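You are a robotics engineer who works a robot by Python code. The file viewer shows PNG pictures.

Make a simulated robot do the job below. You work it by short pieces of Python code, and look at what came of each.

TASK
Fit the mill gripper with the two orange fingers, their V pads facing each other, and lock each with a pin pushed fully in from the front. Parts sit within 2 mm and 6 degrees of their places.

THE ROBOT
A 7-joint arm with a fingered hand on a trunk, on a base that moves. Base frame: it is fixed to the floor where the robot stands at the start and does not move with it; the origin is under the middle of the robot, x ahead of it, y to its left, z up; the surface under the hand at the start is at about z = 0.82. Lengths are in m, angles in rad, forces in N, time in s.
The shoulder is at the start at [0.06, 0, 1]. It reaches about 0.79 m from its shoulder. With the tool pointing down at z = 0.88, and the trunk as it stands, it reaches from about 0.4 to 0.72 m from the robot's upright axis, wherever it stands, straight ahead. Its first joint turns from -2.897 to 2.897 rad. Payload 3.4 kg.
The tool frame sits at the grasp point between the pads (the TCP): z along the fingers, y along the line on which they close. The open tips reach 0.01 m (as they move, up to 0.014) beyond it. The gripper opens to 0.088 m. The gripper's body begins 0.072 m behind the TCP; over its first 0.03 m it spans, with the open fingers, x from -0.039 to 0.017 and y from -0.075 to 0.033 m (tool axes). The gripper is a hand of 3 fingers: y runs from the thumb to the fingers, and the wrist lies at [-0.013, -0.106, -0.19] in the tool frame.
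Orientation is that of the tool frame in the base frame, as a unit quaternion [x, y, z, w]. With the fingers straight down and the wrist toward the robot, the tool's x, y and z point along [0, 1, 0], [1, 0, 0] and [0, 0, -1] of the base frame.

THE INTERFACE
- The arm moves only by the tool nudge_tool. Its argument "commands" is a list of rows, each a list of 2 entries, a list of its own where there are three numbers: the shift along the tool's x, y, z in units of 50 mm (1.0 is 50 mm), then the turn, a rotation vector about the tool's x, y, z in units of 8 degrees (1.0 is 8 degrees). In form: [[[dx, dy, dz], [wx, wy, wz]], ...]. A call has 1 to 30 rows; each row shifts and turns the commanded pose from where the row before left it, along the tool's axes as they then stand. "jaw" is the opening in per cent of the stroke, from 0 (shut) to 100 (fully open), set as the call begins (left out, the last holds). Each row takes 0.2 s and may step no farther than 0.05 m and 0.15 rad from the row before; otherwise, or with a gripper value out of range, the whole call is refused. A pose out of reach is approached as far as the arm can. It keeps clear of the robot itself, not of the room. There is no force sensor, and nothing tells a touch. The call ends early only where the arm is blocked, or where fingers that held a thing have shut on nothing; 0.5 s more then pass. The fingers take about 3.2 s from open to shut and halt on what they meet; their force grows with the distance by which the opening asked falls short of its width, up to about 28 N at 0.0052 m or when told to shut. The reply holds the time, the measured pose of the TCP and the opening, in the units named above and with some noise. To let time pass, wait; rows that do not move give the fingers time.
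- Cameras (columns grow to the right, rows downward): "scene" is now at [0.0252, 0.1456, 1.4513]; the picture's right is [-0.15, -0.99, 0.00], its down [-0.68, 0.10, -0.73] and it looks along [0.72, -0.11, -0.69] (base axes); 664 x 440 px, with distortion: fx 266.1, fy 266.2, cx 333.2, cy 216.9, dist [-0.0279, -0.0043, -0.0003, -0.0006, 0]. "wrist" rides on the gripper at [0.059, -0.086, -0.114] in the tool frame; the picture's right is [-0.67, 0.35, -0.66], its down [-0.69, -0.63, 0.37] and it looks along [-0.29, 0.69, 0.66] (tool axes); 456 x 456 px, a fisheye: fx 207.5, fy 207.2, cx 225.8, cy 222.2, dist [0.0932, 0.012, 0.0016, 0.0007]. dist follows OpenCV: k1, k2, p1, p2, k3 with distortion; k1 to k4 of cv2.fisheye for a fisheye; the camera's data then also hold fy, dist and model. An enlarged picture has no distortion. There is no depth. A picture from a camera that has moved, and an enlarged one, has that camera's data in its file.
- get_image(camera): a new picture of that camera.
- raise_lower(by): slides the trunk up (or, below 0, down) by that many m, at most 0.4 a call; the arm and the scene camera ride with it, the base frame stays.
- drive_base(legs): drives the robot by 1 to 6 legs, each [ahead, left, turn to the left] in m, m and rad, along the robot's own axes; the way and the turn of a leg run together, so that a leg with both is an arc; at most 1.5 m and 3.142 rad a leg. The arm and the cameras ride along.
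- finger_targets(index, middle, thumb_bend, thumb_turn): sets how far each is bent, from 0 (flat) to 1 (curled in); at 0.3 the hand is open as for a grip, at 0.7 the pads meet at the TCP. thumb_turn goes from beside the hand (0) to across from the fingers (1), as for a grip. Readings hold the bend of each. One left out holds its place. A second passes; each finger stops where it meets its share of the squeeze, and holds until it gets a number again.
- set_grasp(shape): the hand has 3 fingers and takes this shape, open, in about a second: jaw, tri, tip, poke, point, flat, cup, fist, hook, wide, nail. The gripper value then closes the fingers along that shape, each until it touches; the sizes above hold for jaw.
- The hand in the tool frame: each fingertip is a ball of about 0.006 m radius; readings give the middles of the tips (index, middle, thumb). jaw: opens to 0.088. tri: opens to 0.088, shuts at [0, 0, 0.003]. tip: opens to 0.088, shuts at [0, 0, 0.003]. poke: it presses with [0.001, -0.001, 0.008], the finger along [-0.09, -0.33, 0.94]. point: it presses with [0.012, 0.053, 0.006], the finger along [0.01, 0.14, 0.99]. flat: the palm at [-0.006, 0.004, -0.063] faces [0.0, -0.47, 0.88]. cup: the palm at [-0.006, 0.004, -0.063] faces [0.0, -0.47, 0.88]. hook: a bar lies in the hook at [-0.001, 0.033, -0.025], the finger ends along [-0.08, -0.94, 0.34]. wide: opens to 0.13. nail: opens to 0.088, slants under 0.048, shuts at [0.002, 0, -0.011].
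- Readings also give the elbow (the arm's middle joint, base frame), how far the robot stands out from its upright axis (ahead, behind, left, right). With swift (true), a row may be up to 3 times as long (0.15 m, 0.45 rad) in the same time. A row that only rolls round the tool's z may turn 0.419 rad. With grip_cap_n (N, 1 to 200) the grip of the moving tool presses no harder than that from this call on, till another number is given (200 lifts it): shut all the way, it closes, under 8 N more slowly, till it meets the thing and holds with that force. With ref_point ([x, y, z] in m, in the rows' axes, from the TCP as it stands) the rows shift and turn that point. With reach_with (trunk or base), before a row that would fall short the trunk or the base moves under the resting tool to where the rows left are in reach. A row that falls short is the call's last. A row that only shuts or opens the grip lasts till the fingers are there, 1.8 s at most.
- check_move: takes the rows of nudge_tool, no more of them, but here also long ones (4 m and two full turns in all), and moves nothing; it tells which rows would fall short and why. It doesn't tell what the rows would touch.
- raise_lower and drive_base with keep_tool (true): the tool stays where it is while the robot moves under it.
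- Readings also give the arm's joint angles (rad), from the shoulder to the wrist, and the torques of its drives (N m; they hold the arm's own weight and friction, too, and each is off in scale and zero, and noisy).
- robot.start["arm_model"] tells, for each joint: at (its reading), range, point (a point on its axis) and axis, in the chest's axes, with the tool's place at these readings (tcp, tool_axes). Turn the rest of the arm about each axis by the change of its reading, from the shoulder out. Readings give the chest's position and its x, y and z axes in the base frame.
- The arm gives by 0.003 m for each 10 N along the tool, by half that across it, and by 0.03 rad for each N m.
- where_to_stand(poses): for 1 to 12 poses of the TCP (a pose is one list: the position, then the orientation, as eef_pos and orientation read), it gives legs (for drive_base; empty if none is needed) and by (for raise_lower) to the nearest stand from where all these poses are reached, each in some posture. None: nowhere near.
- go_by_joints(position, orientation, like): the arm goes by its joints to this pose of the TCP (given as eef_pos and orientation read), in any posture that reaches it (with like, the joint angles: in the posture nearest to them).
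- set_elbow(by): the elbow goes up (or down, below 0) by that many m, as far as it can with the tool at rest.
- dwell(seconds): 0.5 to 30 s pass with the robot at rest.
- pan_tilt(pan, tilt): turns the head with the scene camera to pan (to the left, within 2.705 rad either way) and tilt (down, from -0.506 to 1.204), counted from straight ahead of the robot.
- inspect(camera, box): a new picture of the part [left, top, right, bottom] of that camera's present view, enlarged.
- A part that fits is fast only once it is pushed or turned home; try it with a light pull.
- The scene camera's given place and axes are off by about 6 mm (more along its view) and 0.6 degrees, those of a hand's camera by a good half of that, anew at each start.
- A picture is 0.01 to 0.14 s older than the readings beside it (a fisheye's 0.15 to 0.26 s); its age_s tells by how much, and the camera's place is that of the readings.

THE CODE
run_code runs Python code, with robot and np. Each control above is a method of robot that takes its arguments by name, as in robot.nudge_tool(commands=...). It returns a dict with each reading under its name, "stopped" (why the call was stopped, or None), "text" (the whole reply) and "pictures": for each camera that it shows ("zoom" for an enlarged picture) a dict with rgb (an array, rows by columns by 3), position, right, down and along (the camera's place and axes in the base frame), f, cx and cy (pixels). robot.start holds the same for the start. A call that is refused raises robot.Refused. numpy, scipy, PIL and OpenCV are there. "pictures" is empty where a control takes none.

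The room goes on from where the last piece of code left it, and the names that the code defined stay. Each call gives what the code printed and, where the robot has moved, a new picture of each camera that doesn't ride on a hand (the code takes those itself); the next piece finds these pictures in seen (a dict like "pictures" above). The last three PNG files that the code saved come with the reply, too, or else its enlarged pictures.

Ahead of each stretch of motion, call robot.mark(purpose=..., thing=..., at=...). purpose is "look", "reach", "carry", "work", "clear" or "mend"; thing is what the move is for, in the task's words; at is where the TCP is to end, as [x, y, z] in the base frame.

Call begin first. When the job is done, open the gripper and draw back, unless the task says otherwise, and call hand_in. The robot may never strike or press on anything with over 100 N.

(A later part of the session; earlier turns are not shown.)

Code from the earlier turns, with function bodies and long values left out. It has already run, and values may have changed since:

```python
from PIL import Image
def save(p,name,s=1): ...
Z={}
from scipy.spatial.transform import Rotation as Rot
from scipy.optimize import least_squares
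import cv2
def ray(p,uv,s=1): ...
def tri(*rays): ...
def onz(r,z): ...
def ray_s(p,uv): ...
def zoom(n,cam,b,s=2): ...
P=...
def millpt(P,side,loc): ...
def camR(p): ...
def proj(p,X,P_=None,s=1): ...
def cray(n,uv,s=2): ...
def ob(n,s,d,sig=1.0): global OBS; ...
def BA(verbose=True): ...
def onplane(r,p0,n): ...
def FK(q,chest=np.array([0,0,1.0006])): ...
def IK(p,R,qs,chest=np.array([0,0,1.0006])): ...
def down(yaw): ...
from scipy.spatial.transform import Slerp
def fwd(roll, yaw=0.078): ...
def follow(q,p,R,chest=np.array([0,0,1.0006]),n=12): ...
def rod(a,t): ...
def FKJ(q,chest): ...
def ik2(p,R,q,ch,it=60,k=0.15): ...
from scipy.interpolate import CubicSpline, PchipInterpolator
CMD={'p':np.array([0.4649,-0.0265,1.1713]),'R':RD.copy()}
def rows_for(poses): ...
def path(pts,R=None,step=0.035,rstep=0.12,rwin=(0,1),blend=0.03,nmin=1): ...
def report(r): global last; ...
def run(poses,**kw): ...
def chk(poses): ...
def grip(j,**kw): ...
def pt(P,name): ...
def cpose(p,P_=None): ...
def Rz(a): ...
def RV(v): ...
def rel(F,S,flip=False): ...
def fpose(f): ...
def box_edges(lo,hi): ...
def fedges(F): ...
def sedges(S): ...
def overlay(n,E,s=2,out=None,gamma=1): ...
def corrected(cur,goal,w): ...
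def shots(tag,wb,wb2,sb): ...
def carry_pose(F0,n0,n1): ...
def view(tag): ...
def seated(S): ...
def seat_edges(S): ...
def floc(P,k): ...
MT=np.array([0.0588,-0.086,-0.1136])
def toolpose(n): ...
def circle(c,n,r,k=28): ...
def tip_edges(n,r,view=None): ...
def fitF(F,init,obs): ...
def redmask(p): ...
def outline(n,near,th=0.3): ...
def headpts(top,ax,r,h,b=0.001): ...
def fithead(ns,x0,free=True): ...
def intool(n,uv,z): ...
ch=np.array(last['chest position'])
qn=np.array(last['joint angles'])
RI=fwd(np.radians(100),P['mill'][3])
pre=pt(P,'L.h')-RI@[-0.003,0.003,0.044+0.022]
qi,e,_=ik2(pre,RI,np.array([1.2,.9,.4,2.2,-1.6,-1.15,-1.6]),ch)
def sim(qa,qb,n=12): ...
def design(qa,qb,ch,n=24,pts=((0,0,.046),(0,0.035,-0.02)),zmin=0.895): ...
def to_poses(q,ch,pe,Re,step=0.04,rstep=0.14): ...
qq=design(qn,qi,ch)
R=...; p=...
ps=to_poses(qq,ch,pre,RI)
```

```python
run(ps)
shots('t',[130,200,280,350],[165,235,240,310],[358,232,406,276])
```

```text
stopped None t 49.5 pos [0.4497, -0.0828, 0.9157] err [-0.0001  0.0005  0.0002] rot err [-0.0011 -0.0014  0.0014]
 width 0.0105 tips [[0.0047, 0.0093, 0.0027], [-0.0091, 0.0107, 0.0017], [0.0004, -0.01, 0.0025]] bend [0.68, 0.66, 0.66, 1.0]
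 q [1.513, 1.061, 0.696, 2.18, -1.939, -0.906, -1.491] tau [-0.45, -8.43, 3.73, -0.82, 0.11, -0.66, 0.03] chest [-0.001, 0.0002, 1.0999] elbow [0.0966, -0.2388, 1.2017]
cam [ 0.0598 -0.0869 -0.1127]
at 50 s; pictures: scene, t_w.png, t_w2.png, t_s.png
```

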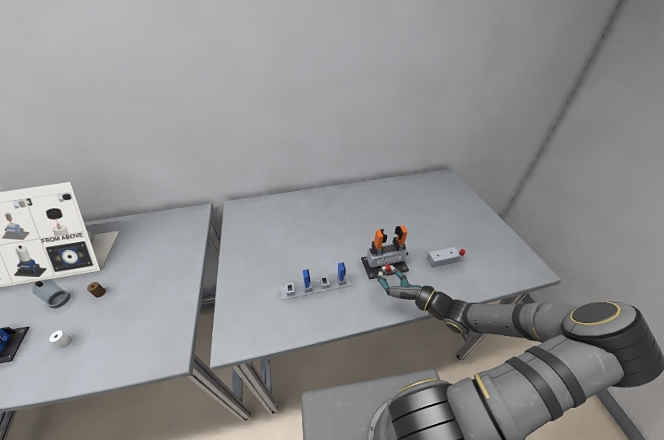

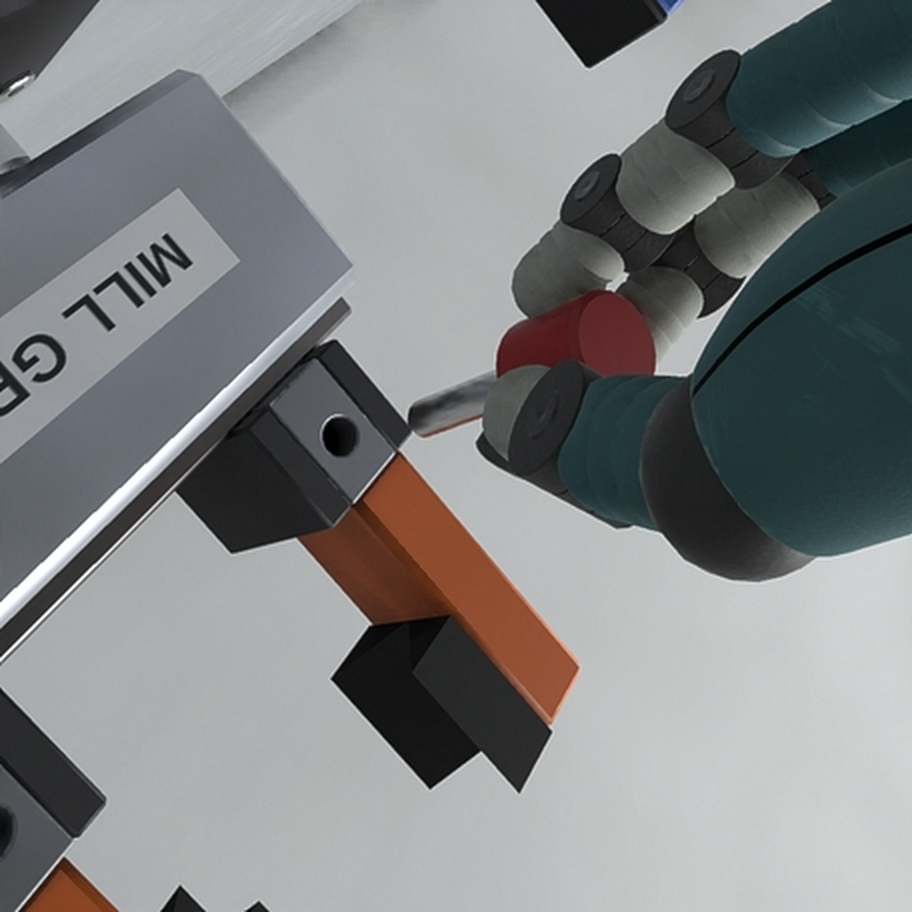

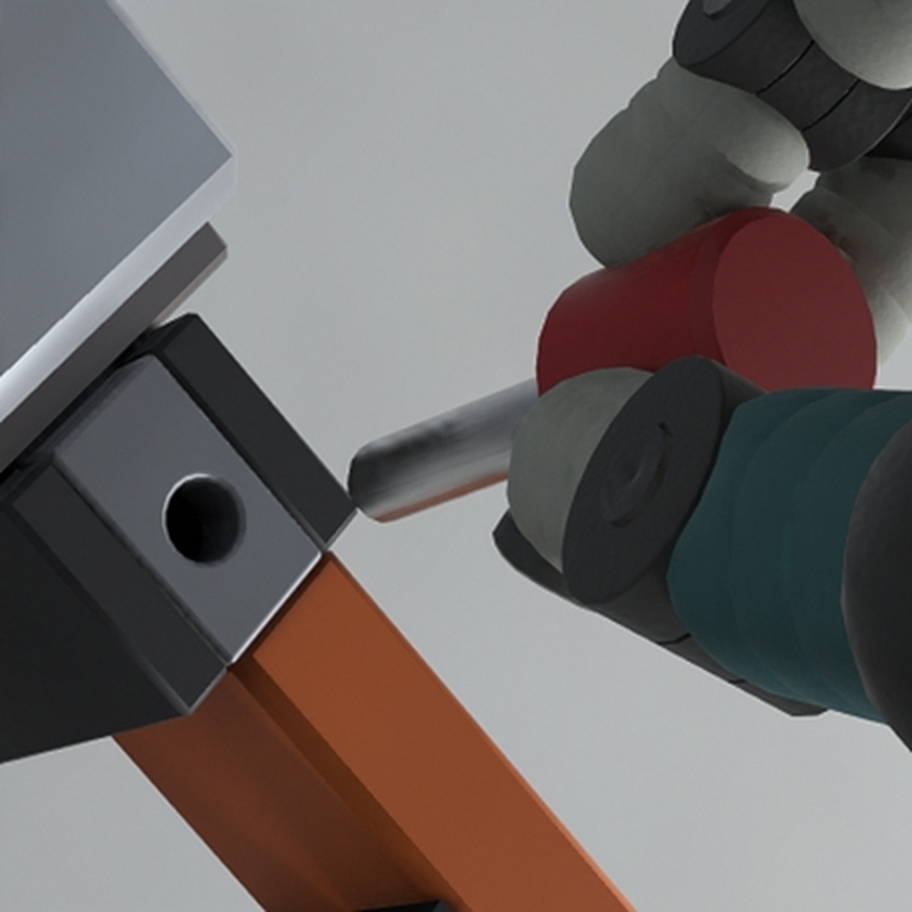

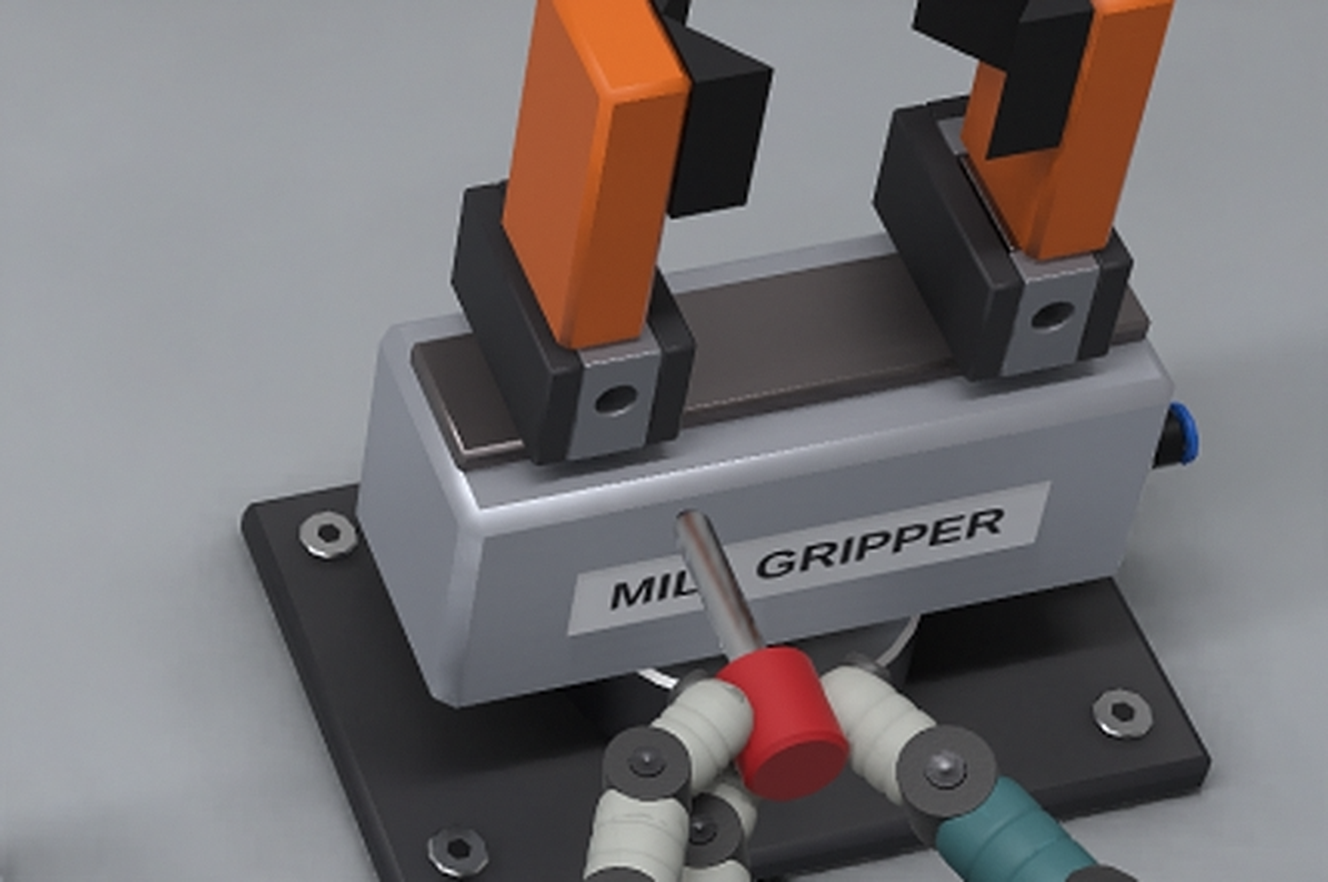

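```python
view('t')
ob('t_w2',2,{'L.h':(204,518),'L.fl':(322,551),'L.fr':(228,662),'L.dl':(155,355),'L.dr':(53,453)})
ob('t_w',2,{'F1g.tf':(520,794),'F1g.rf':(552,731),'F1g.tfd':(412,672),'F1g.rfd':(450,615),'F1g.tb':(430,789),'F1g.tbd':(331,679)})
ob('t_s',2,{'L.h':(616,401),'R.h':(1053,317),'sBL':(329,534),'sFL':(459,849),'sFR':(1123,712),'F1g.tf':(773,69),'F1g.tfd':(746,205)})
BA(False)
for k in ('scene','wrist','vt','mill','md'): print(k,P[k])
def pin_edges(n,top,ax,L):
    o,_=cpose(Z[n]);s=np.cross(ax,top-o);s/=np.linalg.norm(s)
    return circle(top,ax,0.007)+circle(top+ax*0.016,ax,0.008)+circle(top+ax*L,ax,0.003)+[(top+ax*0.017+k*s*0.003,top+ax*L+k*s*0.003) for k in(-1,1)]+[(top+ax*0.001+k*s*0.008,top+ax*0.016+k*s*0.008) for k in(-1,1)]
def pinfit(nw,ns,tw,ts,hw,hs,S):
    tip,e1=tri(cray(nw,tw),cray(ns,ts));top,e2=tri(cray(nw,hw),cray(ns,hs));L=np.linalg.norm(tip-top);ax=(tip-top)/L;Rm=Rz(P['mill'][3])
    t,R=toolpose(nw)
    print(e1,e2,'L',L,'tip-hole mm',(tip-pt(P,S+'.h'))@Rm*1000,'axis',ax@Rm,'in tool',(top-t)@R,(tip-t)@R)
    for n in(nw,ns): overlay(n,pin_edges(n,top,ax,L)+circle(pt(P,S+'.h'),Rm[:,0],0.0035))
    return tip,top,ax
tip,top,ax=pinfit('t_w2','t_s',(380,482),(694,522),(795,318),(797,770),'L')
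```

```text
rms 0.6999076807254804 [('j_w2', 'R.ibr', array([2.8, 1.5])), ('c_w2', 'L.ibl', array([ 1.8, -2.6])), ('c_w', 'F1c.rb', array([-2.6,  1.2])), ('j_w2', 'R.br', array([-2.1, -2. ]))]
scene [ 0.0033  0.0008 -0.0041  0.0031 -0.0032  0.0001]
wrist [-0.0013 -0.0021  0.0054  0.0073 -0.0015  0.0009]
vt [ 0.0004  0.0001  0.0001 -0.0001  0.0004  0.0002]
mill [ 0.5356 -0.1091  0.9264  0.0832]
md [0.036  0.0106 0.0062 0.0064 0.0096 0.0223]
[0.0005, 0.0005] [0.0005, 0.0005] L 0.04532069684708872 tip-hole mm [-26.3998  -2.0713   1.4885] axis [ 0.9993 -0.037   0.01  ] in tool [-0.0033  0.0029 -0.0058] [-0.0033  0.0012  0.0395]
at 50 s; pictures: t_w2_o.png, t_s_o.png
```

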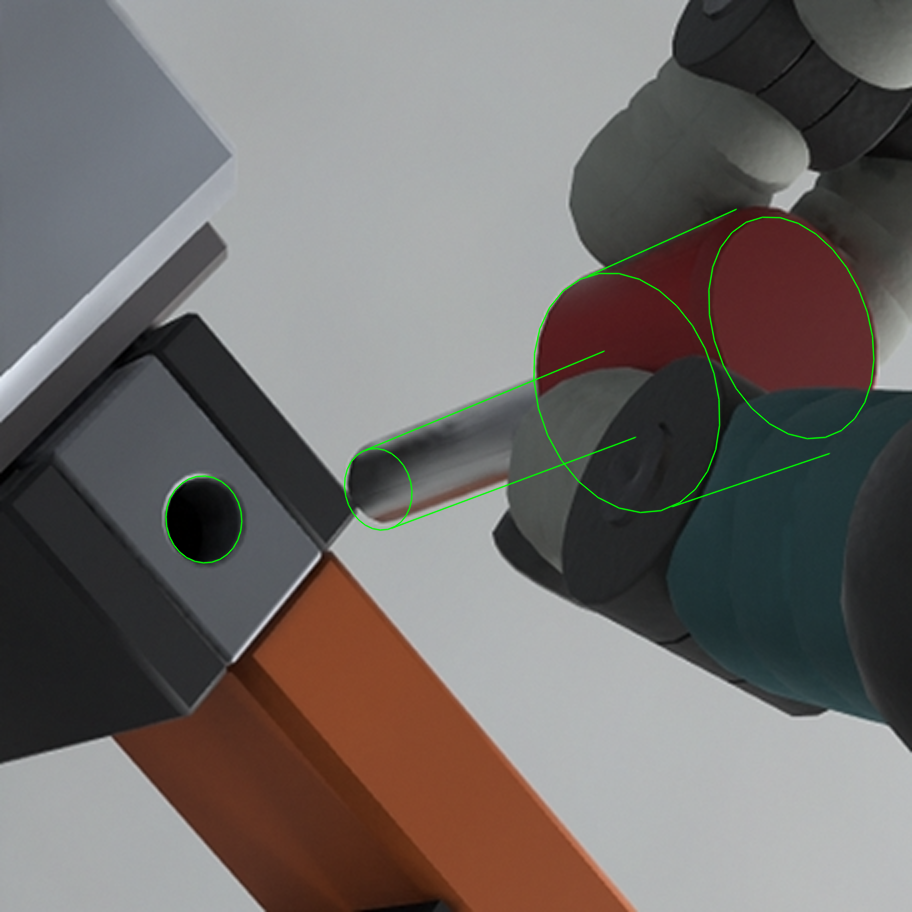

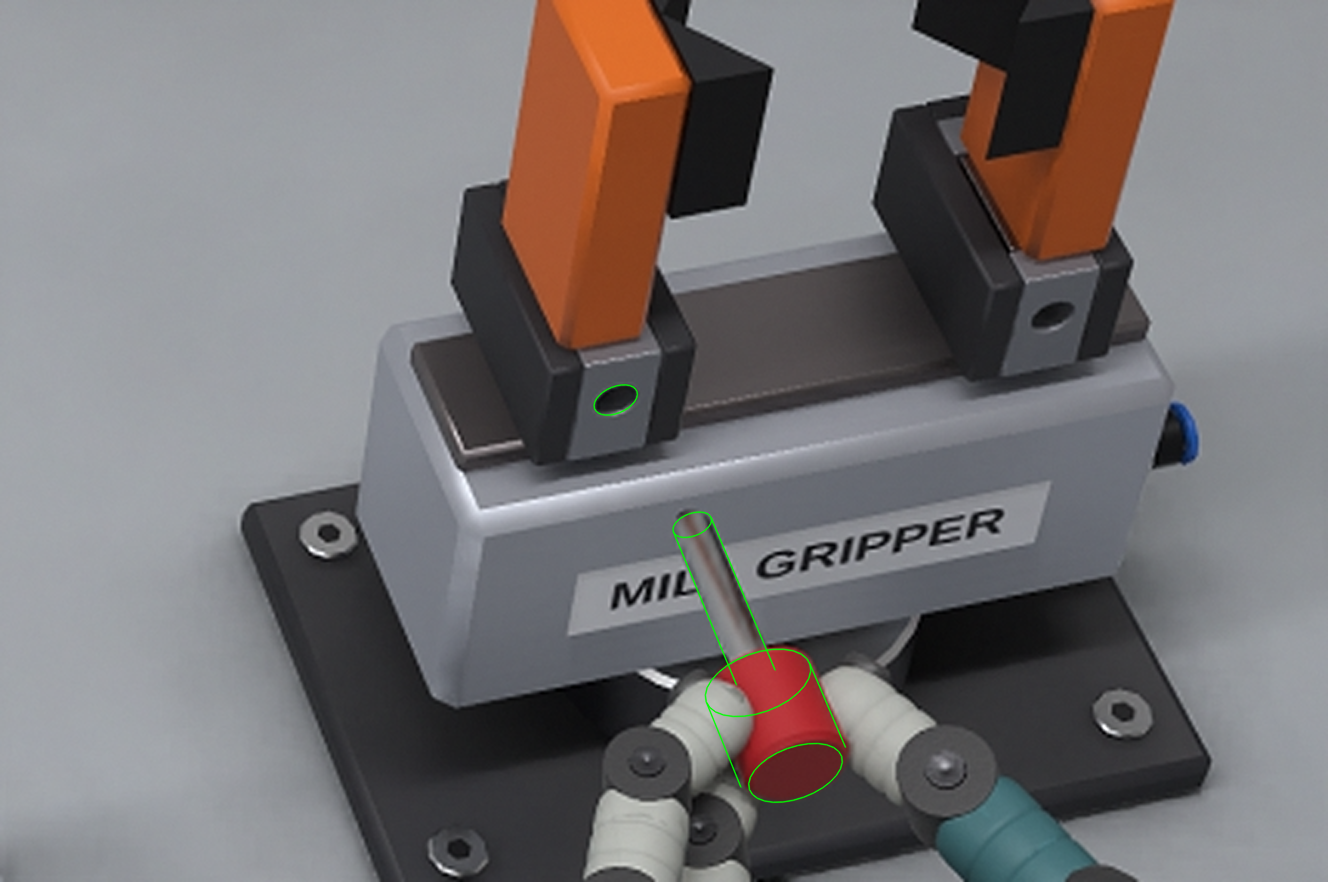

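```python
Rm=Rz(P['mill'][3]);w=np.cross(Rm[:,0],ax)
p,R=corrected(tip,pt(P,'L.h')+Rm@[-0.005,0,0],w)
run(path([p],R,step=0.009))
shots('u',[130,200,280,350],[165,235,240,310],[362,238,398,272])
```

```text
stopped None t 50.7 pos [0.4724, -0.0815, 0.9145] err [ 0.0013 -0.0006  0.0001] rot err [ 0.0006 -0.0026 -0.0008]
 width 0.0105 tips [[0.0047, 0.0093, 0.0027], [-0.0091, 0.0107, 0.0017], [0.0004, -0.01, 0.0025]] bend [0.68, 0.66, 0.66, 1.0]
 q [1.436, 1.079, 0.702, 2.093, -1.953, -0.909, -1.421] tau [-0.1, -8.82, 4.31, -1.16, 0.22, -0.58, 0.02] chest [-0.0009, 0.0002, 1.0999] elbow [0.1142, -0.2358, 1.1977]
cam [ 0.058  -0.0878 -0.1127]
at 51 s; pictures: scene, u_w.png, u_w2.png, u_s.png
```

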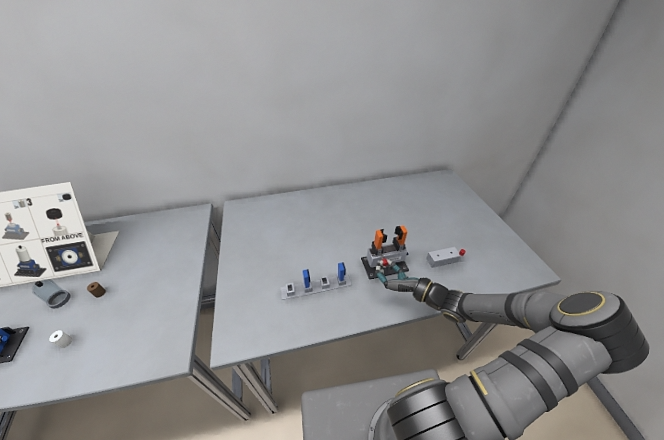

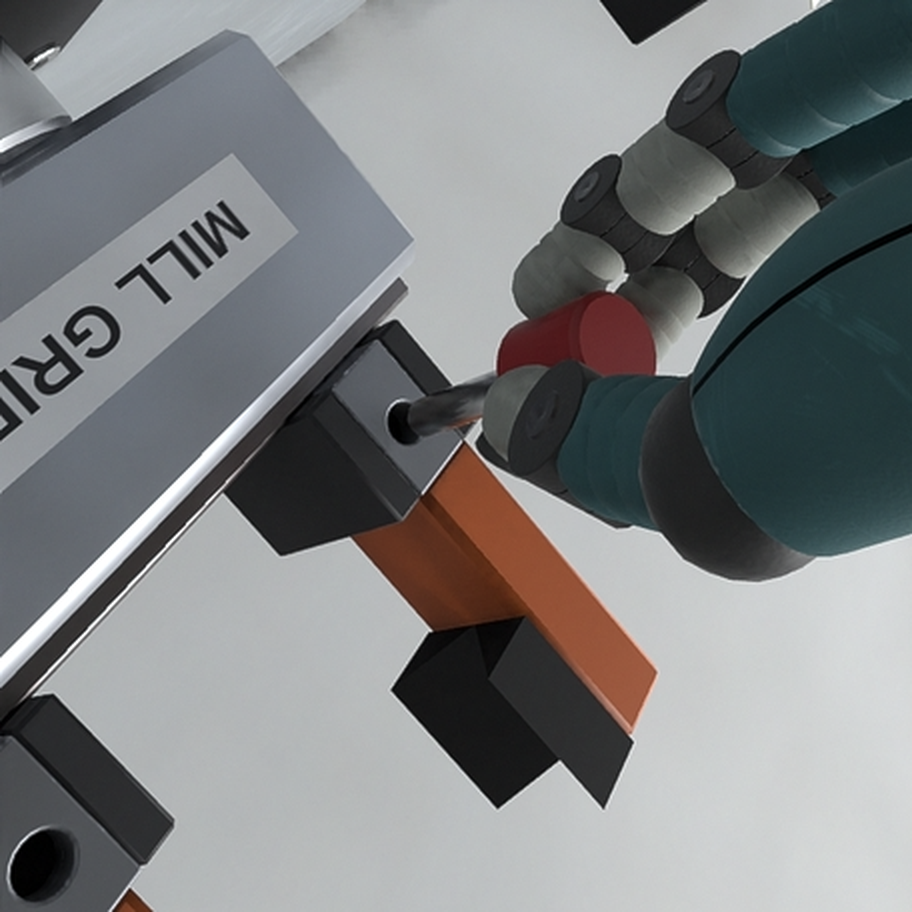

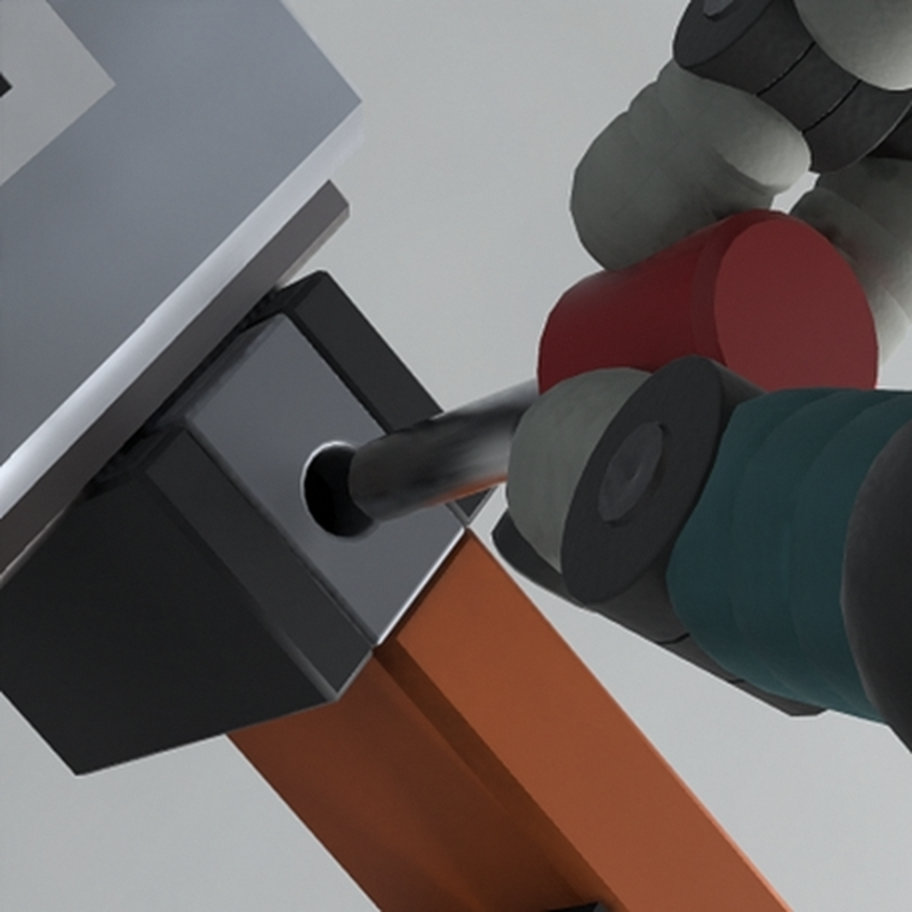

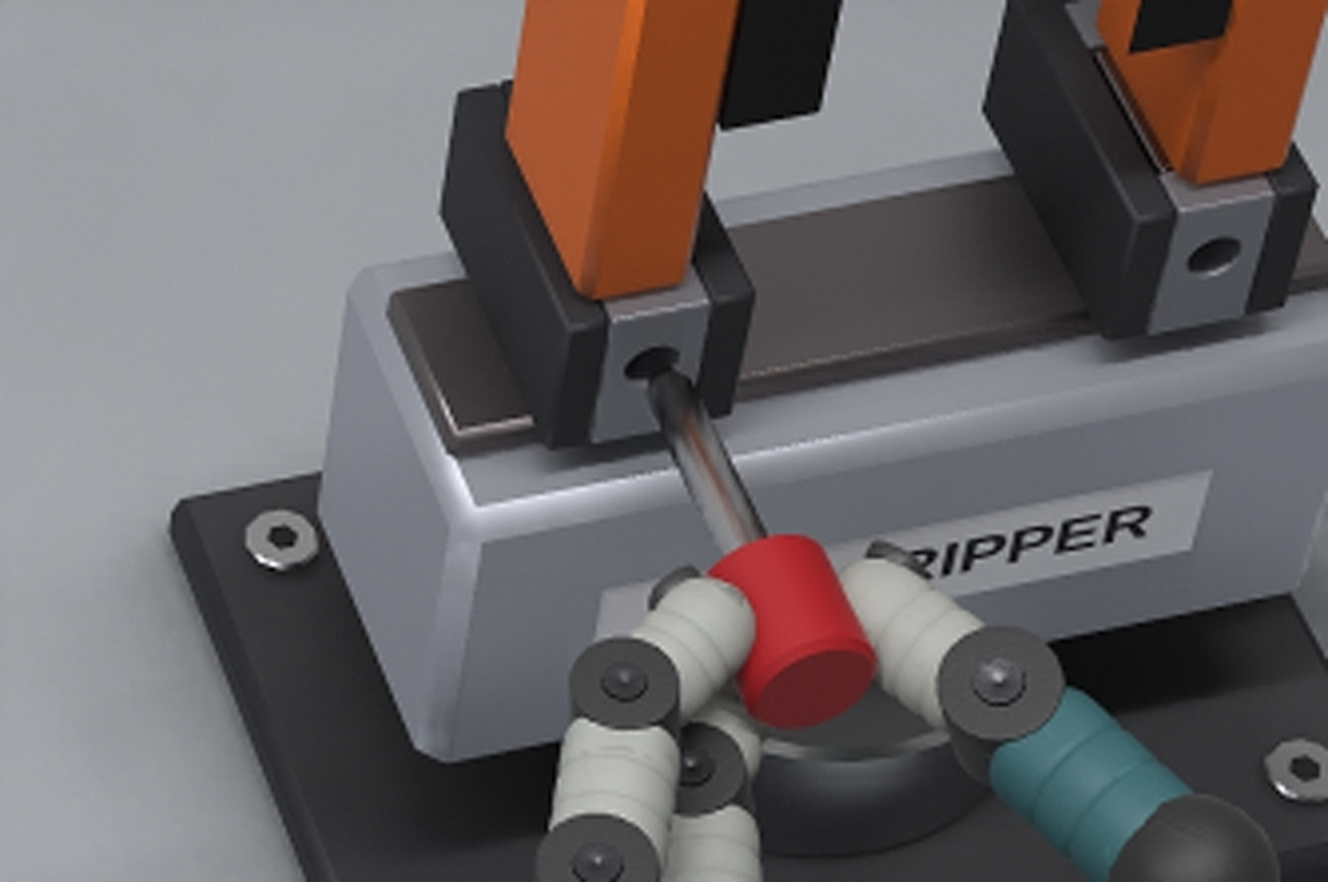

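```python
def pinrel(nw,ns,ow,os_,tw,ts,hw,hs,S):
    H=pt(P,S+'.h');dw=proj(Z[nw],H,s=2)-ow;ds=proj(Z[ns],H,s=2)-os_;print('shift',dw,ds)
    tip,e1=tri(cray(nw,tw+dw),cray(ns,ts+ds));top,e2=tri(cray(nw,hw+dw),cray(ns,hs+ds));L=np.linalg.norm(tip-top);ax=(tip-top)/L
    print(e1,e2,'L',L,'tip-hole mm',(tip-H)@Rm*1000,'top',(top-H)@Rm*1000,'axis',ax@Rm);return tip,top,ax
tip,top,ax=pinrel('u_w2','u_s',(342,489),(652,366),(382,483),(673,392),(797,320),(813,688),'L')
def crop(n,box,s=8,gamma=0.6,out=None):
    x0,y0,x1,y1=[v//2 for v in box];im=cv2.resize(Z[n]['rgb'][y0:y1,x0:x1],None,fx=s,fy=s,interpolation=cv2.INTER_CUBIC)
    Image.fromarray((255*(im/255.)**gamma).astype(np.uint8)).save(out or n+'_c.png')
crop('u_s',[580,300,800,560]);crop('u_w2',[280,380,540,580])
```

```text
shift [-12.4595 -19.7916] [ 0.2709 -3.0118]
[0.0002, 0.0002] [0.0004, 0.0004] L 0.044797786226310886 tip-hole mm [-4.9865 -0.5309  0.7078] top [-49.7815  -0.3334   1.1746] axis [ 0.9999 -0.0044 -0.0104]
at 51 s; pictures: u_s_c.png, u_w2_c.png
```

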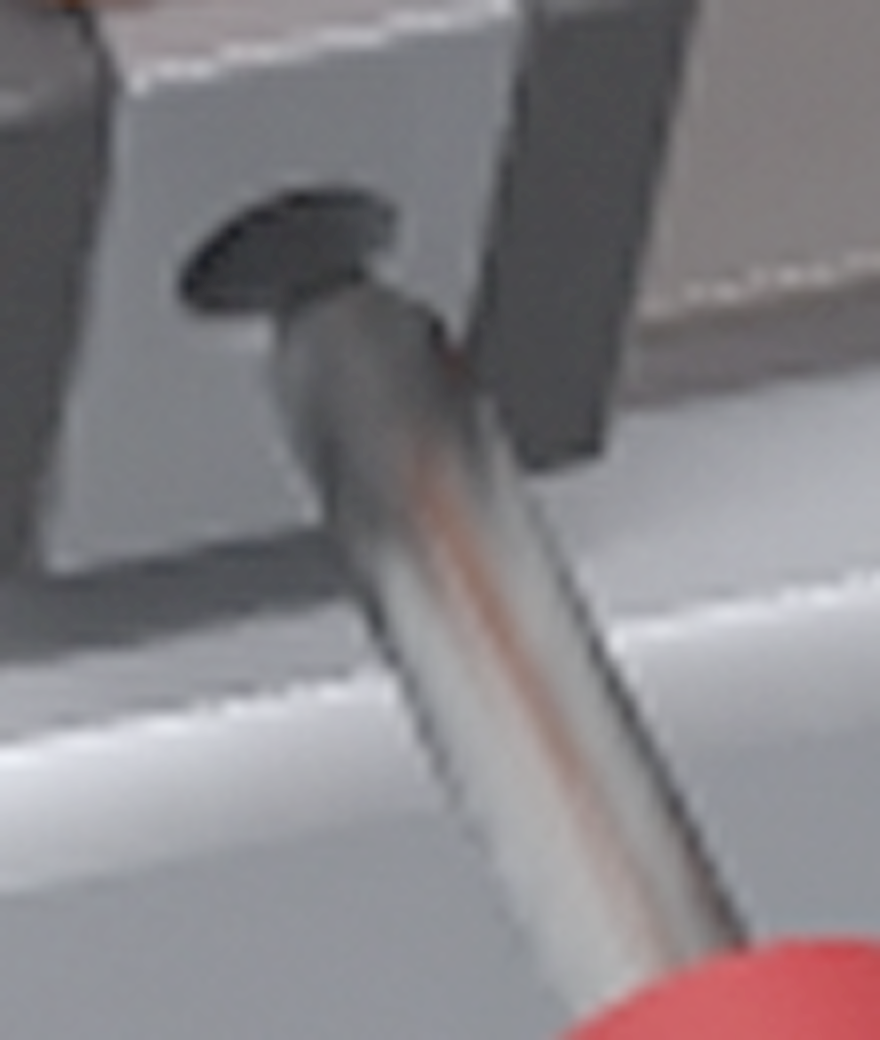

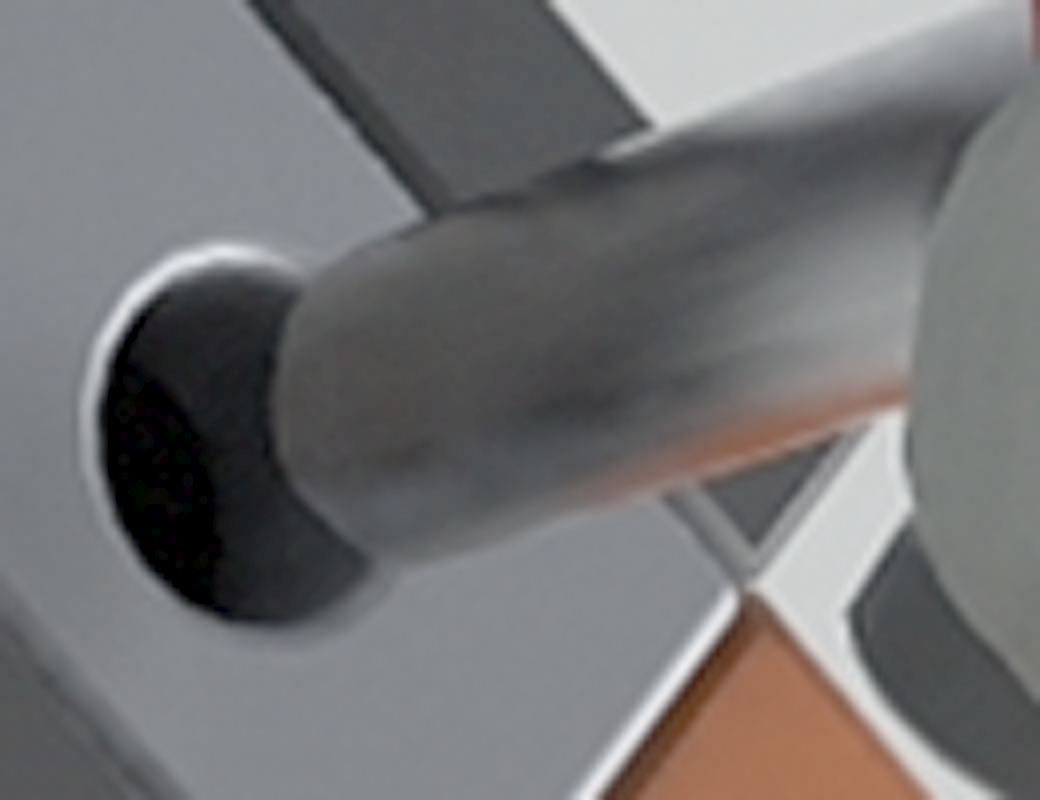

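```python
robot.mark(purpose='work',thing='push first pin into the left socket',at=(CMD['p']+Rm@[0.035,0,0]).tolist())
p=CMD['p']+Rm@[0,0.0005,-0.0008];R=CMD['R']
run([(p+Rm@[x,0,0],R) for x in (0.001,0.003,0.006,0.009,0.012,0.015,0.017)])
shots('v',[130,200,280,350],[165,235,240,310],[362,238,398,272])
```

```text
stopped stopped in row 7: the held thing left the tool; the commanded pose is now the measured one t 52.8 pos [0.4893, -0.0789, 0.9141] err [0.0013 0.0001 0.0005] rot err [ 0.0006 -0.0028 -0.0036]
 width 0.0064 tips [[0.0044, 0.0086, 0.0048], [-0.0091, 0.0085, 0.0023], [0.0004, -0.01, 0.0025]] bend [0.66, 0.67, 0.67, 1.0]
 q [1.391, 1.105, 0.71, 2.044, -1.936, -0.892, -1.407] tau [0.12, -9.76, 3.95, -0.88, 0.12, -0.64, -0.03] chest [-0.0008, 0.0002, 1.0999] elbow [0.1262, -0.2359, 1.1948]
cam [ 0.0607 -0.086  -0.1128]
at 53 s; pictures: scene, v_w.png, v_w2.png, v_s.png
```

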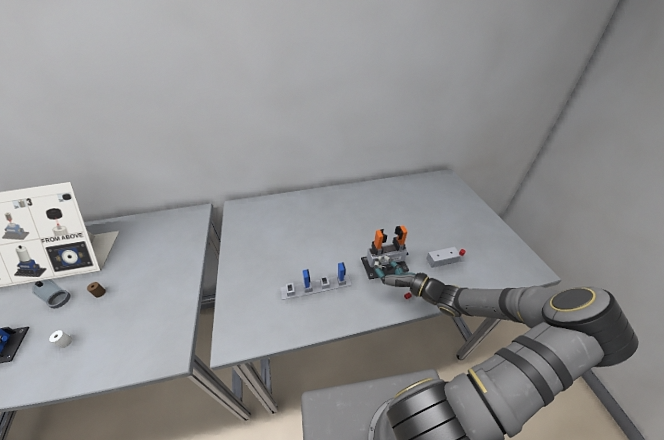

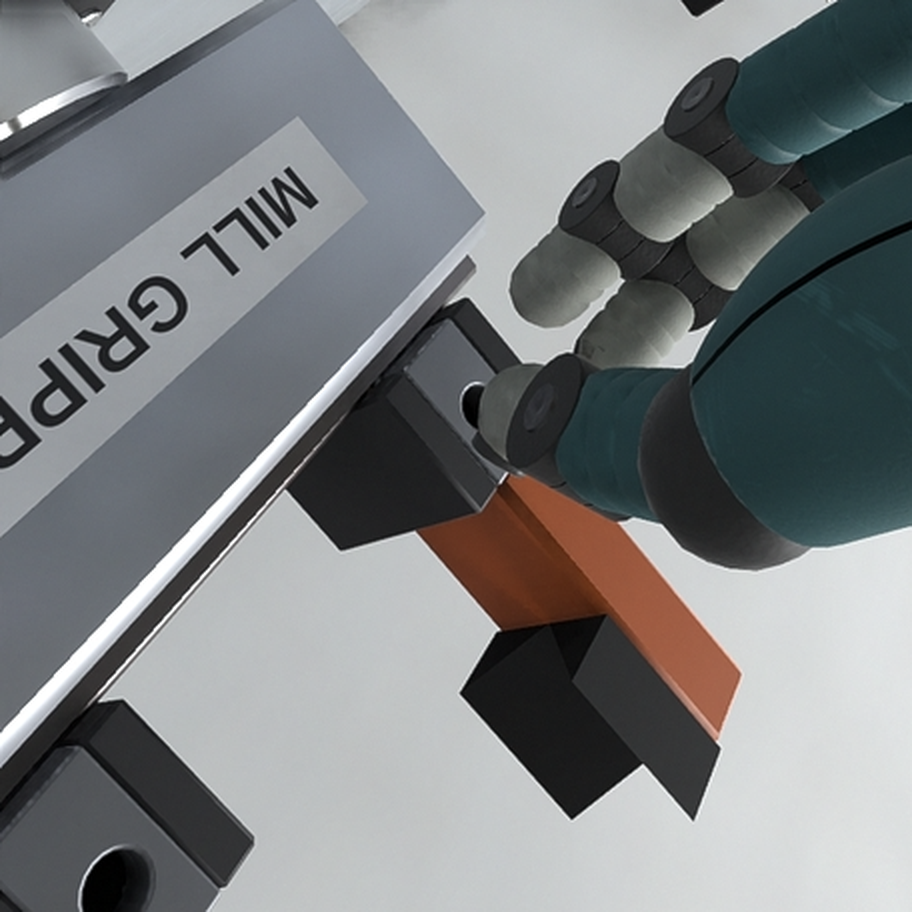

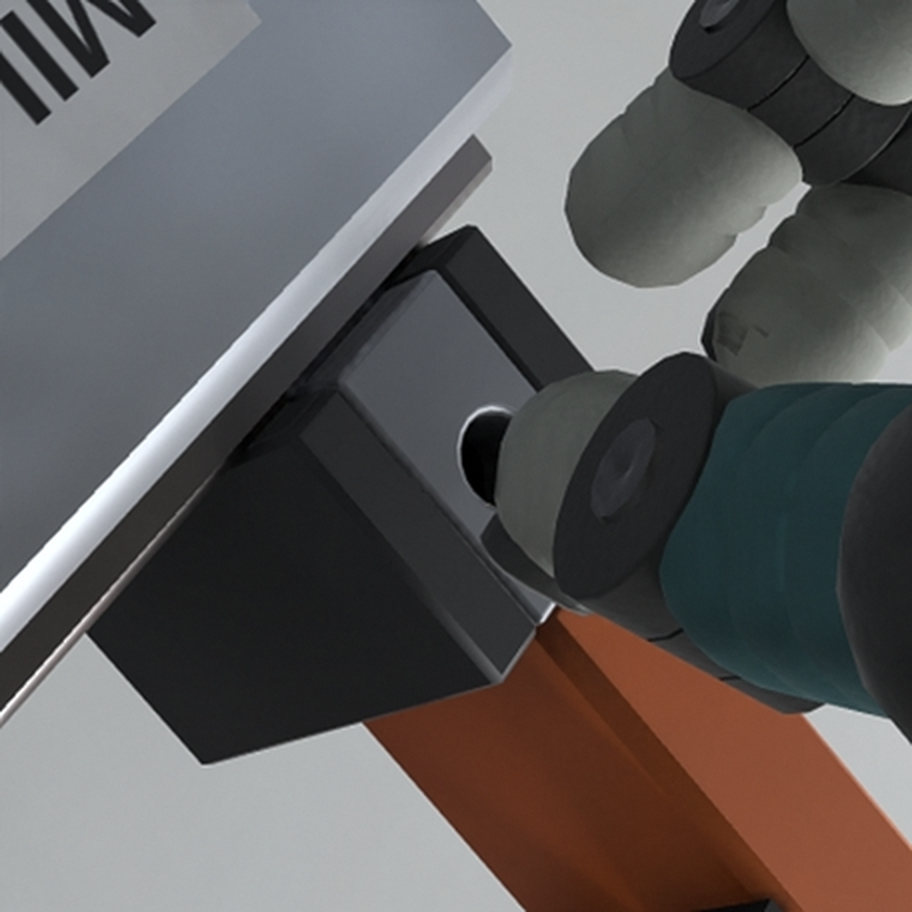

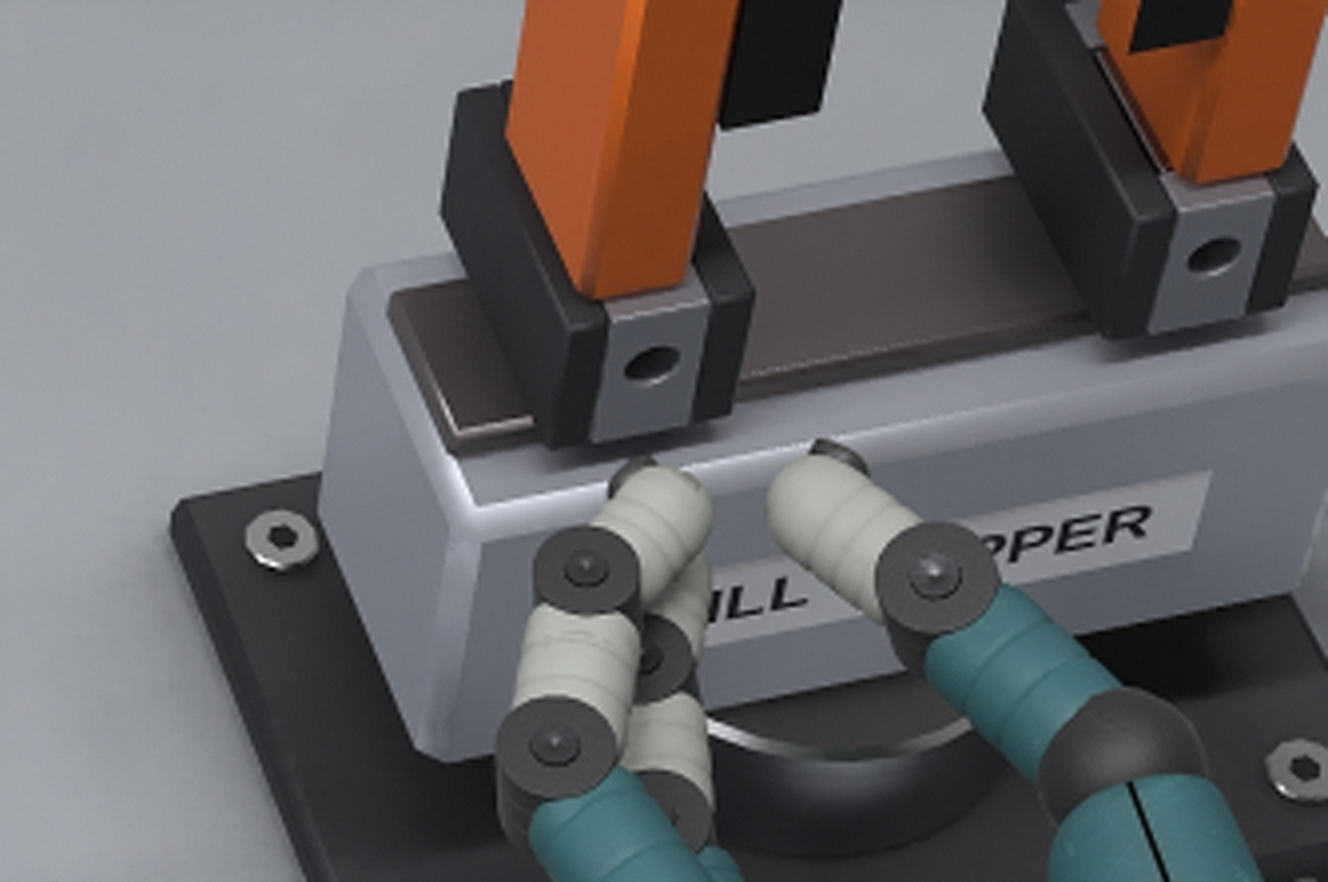

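```python
import time
print(last['text'])
zoom('v_p','scene',[380,275,440,318],2)
time.sleep(2)
zoom('v_p2','scene',[380,275,440,318],2)
W=robot.get_image(camera='wrist')['pictures']['wrist'];save(W,'w.png',2)
print(robot.check_move(commands=[[[0,0,0],[0,0,0]]])['text'],[CMD['p']+CMD['R']@x for x in last['fingertips']])
```

```text
clock: 52.8
eef_pos: [0.4893, -0.0789, 0.9141]
orientation: [-0.102, 0.702, -0.021, 0.704]
gripper_width: 0.0064
shape: jaw
bend: [0.66, 0.67, 0.67, 1.0]
fingertips: [[0.0044, 0.0086, 0.0048], [-0.0091, 0.0085, 0.0023], [0.0004, -0.01, 0.0025]]
joint angles: [1.391, 1.105, 0.71, 2.044, -1.936, -0.892, -1.407]
joint torques: [0.12, -9.76, 3.95, -0.88, 0.12, -0.64, -0.03]
elbow: [0.1262, -0.2359, 1.1948]
joints allow a turn about the tool's z of: [2.618, -0.698]
trunk travel left (down, up): [-0.573, 0.017]
robot x, y, heading: [-0.0018, -0.0015, 0.002]
stands out: [0.503, 0.245, 0.237, 0.304]
chest position: [-0.0008, 0.0002, 1.0999]
chest axes: [[1.0, 0.0, 0.0004], [0.0, 1.0, 0.0001], [-0.0004, -0.0001, 1.0]]
head pan, tilt: [-0.152, 0.757]
stopped in row 7: the held thing left the tool; the commanded pose is now the measured one
every row is in reach
fingertips at the last pose, as now bent (base frame): [[0.492, -0.071, 0.907], [0.49, -0.068, 0.921], [0.492, -0.089, 0.915]] [array([ 0.4918, -0.0708,  0.9078]), array([ 0.4892, -0.0689,  0.9211]), array([ 0.4917, -0.0886,  0.915 ])]
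at 53 s; pictures: scene, v_p.png, v_p2.png, w.png
```

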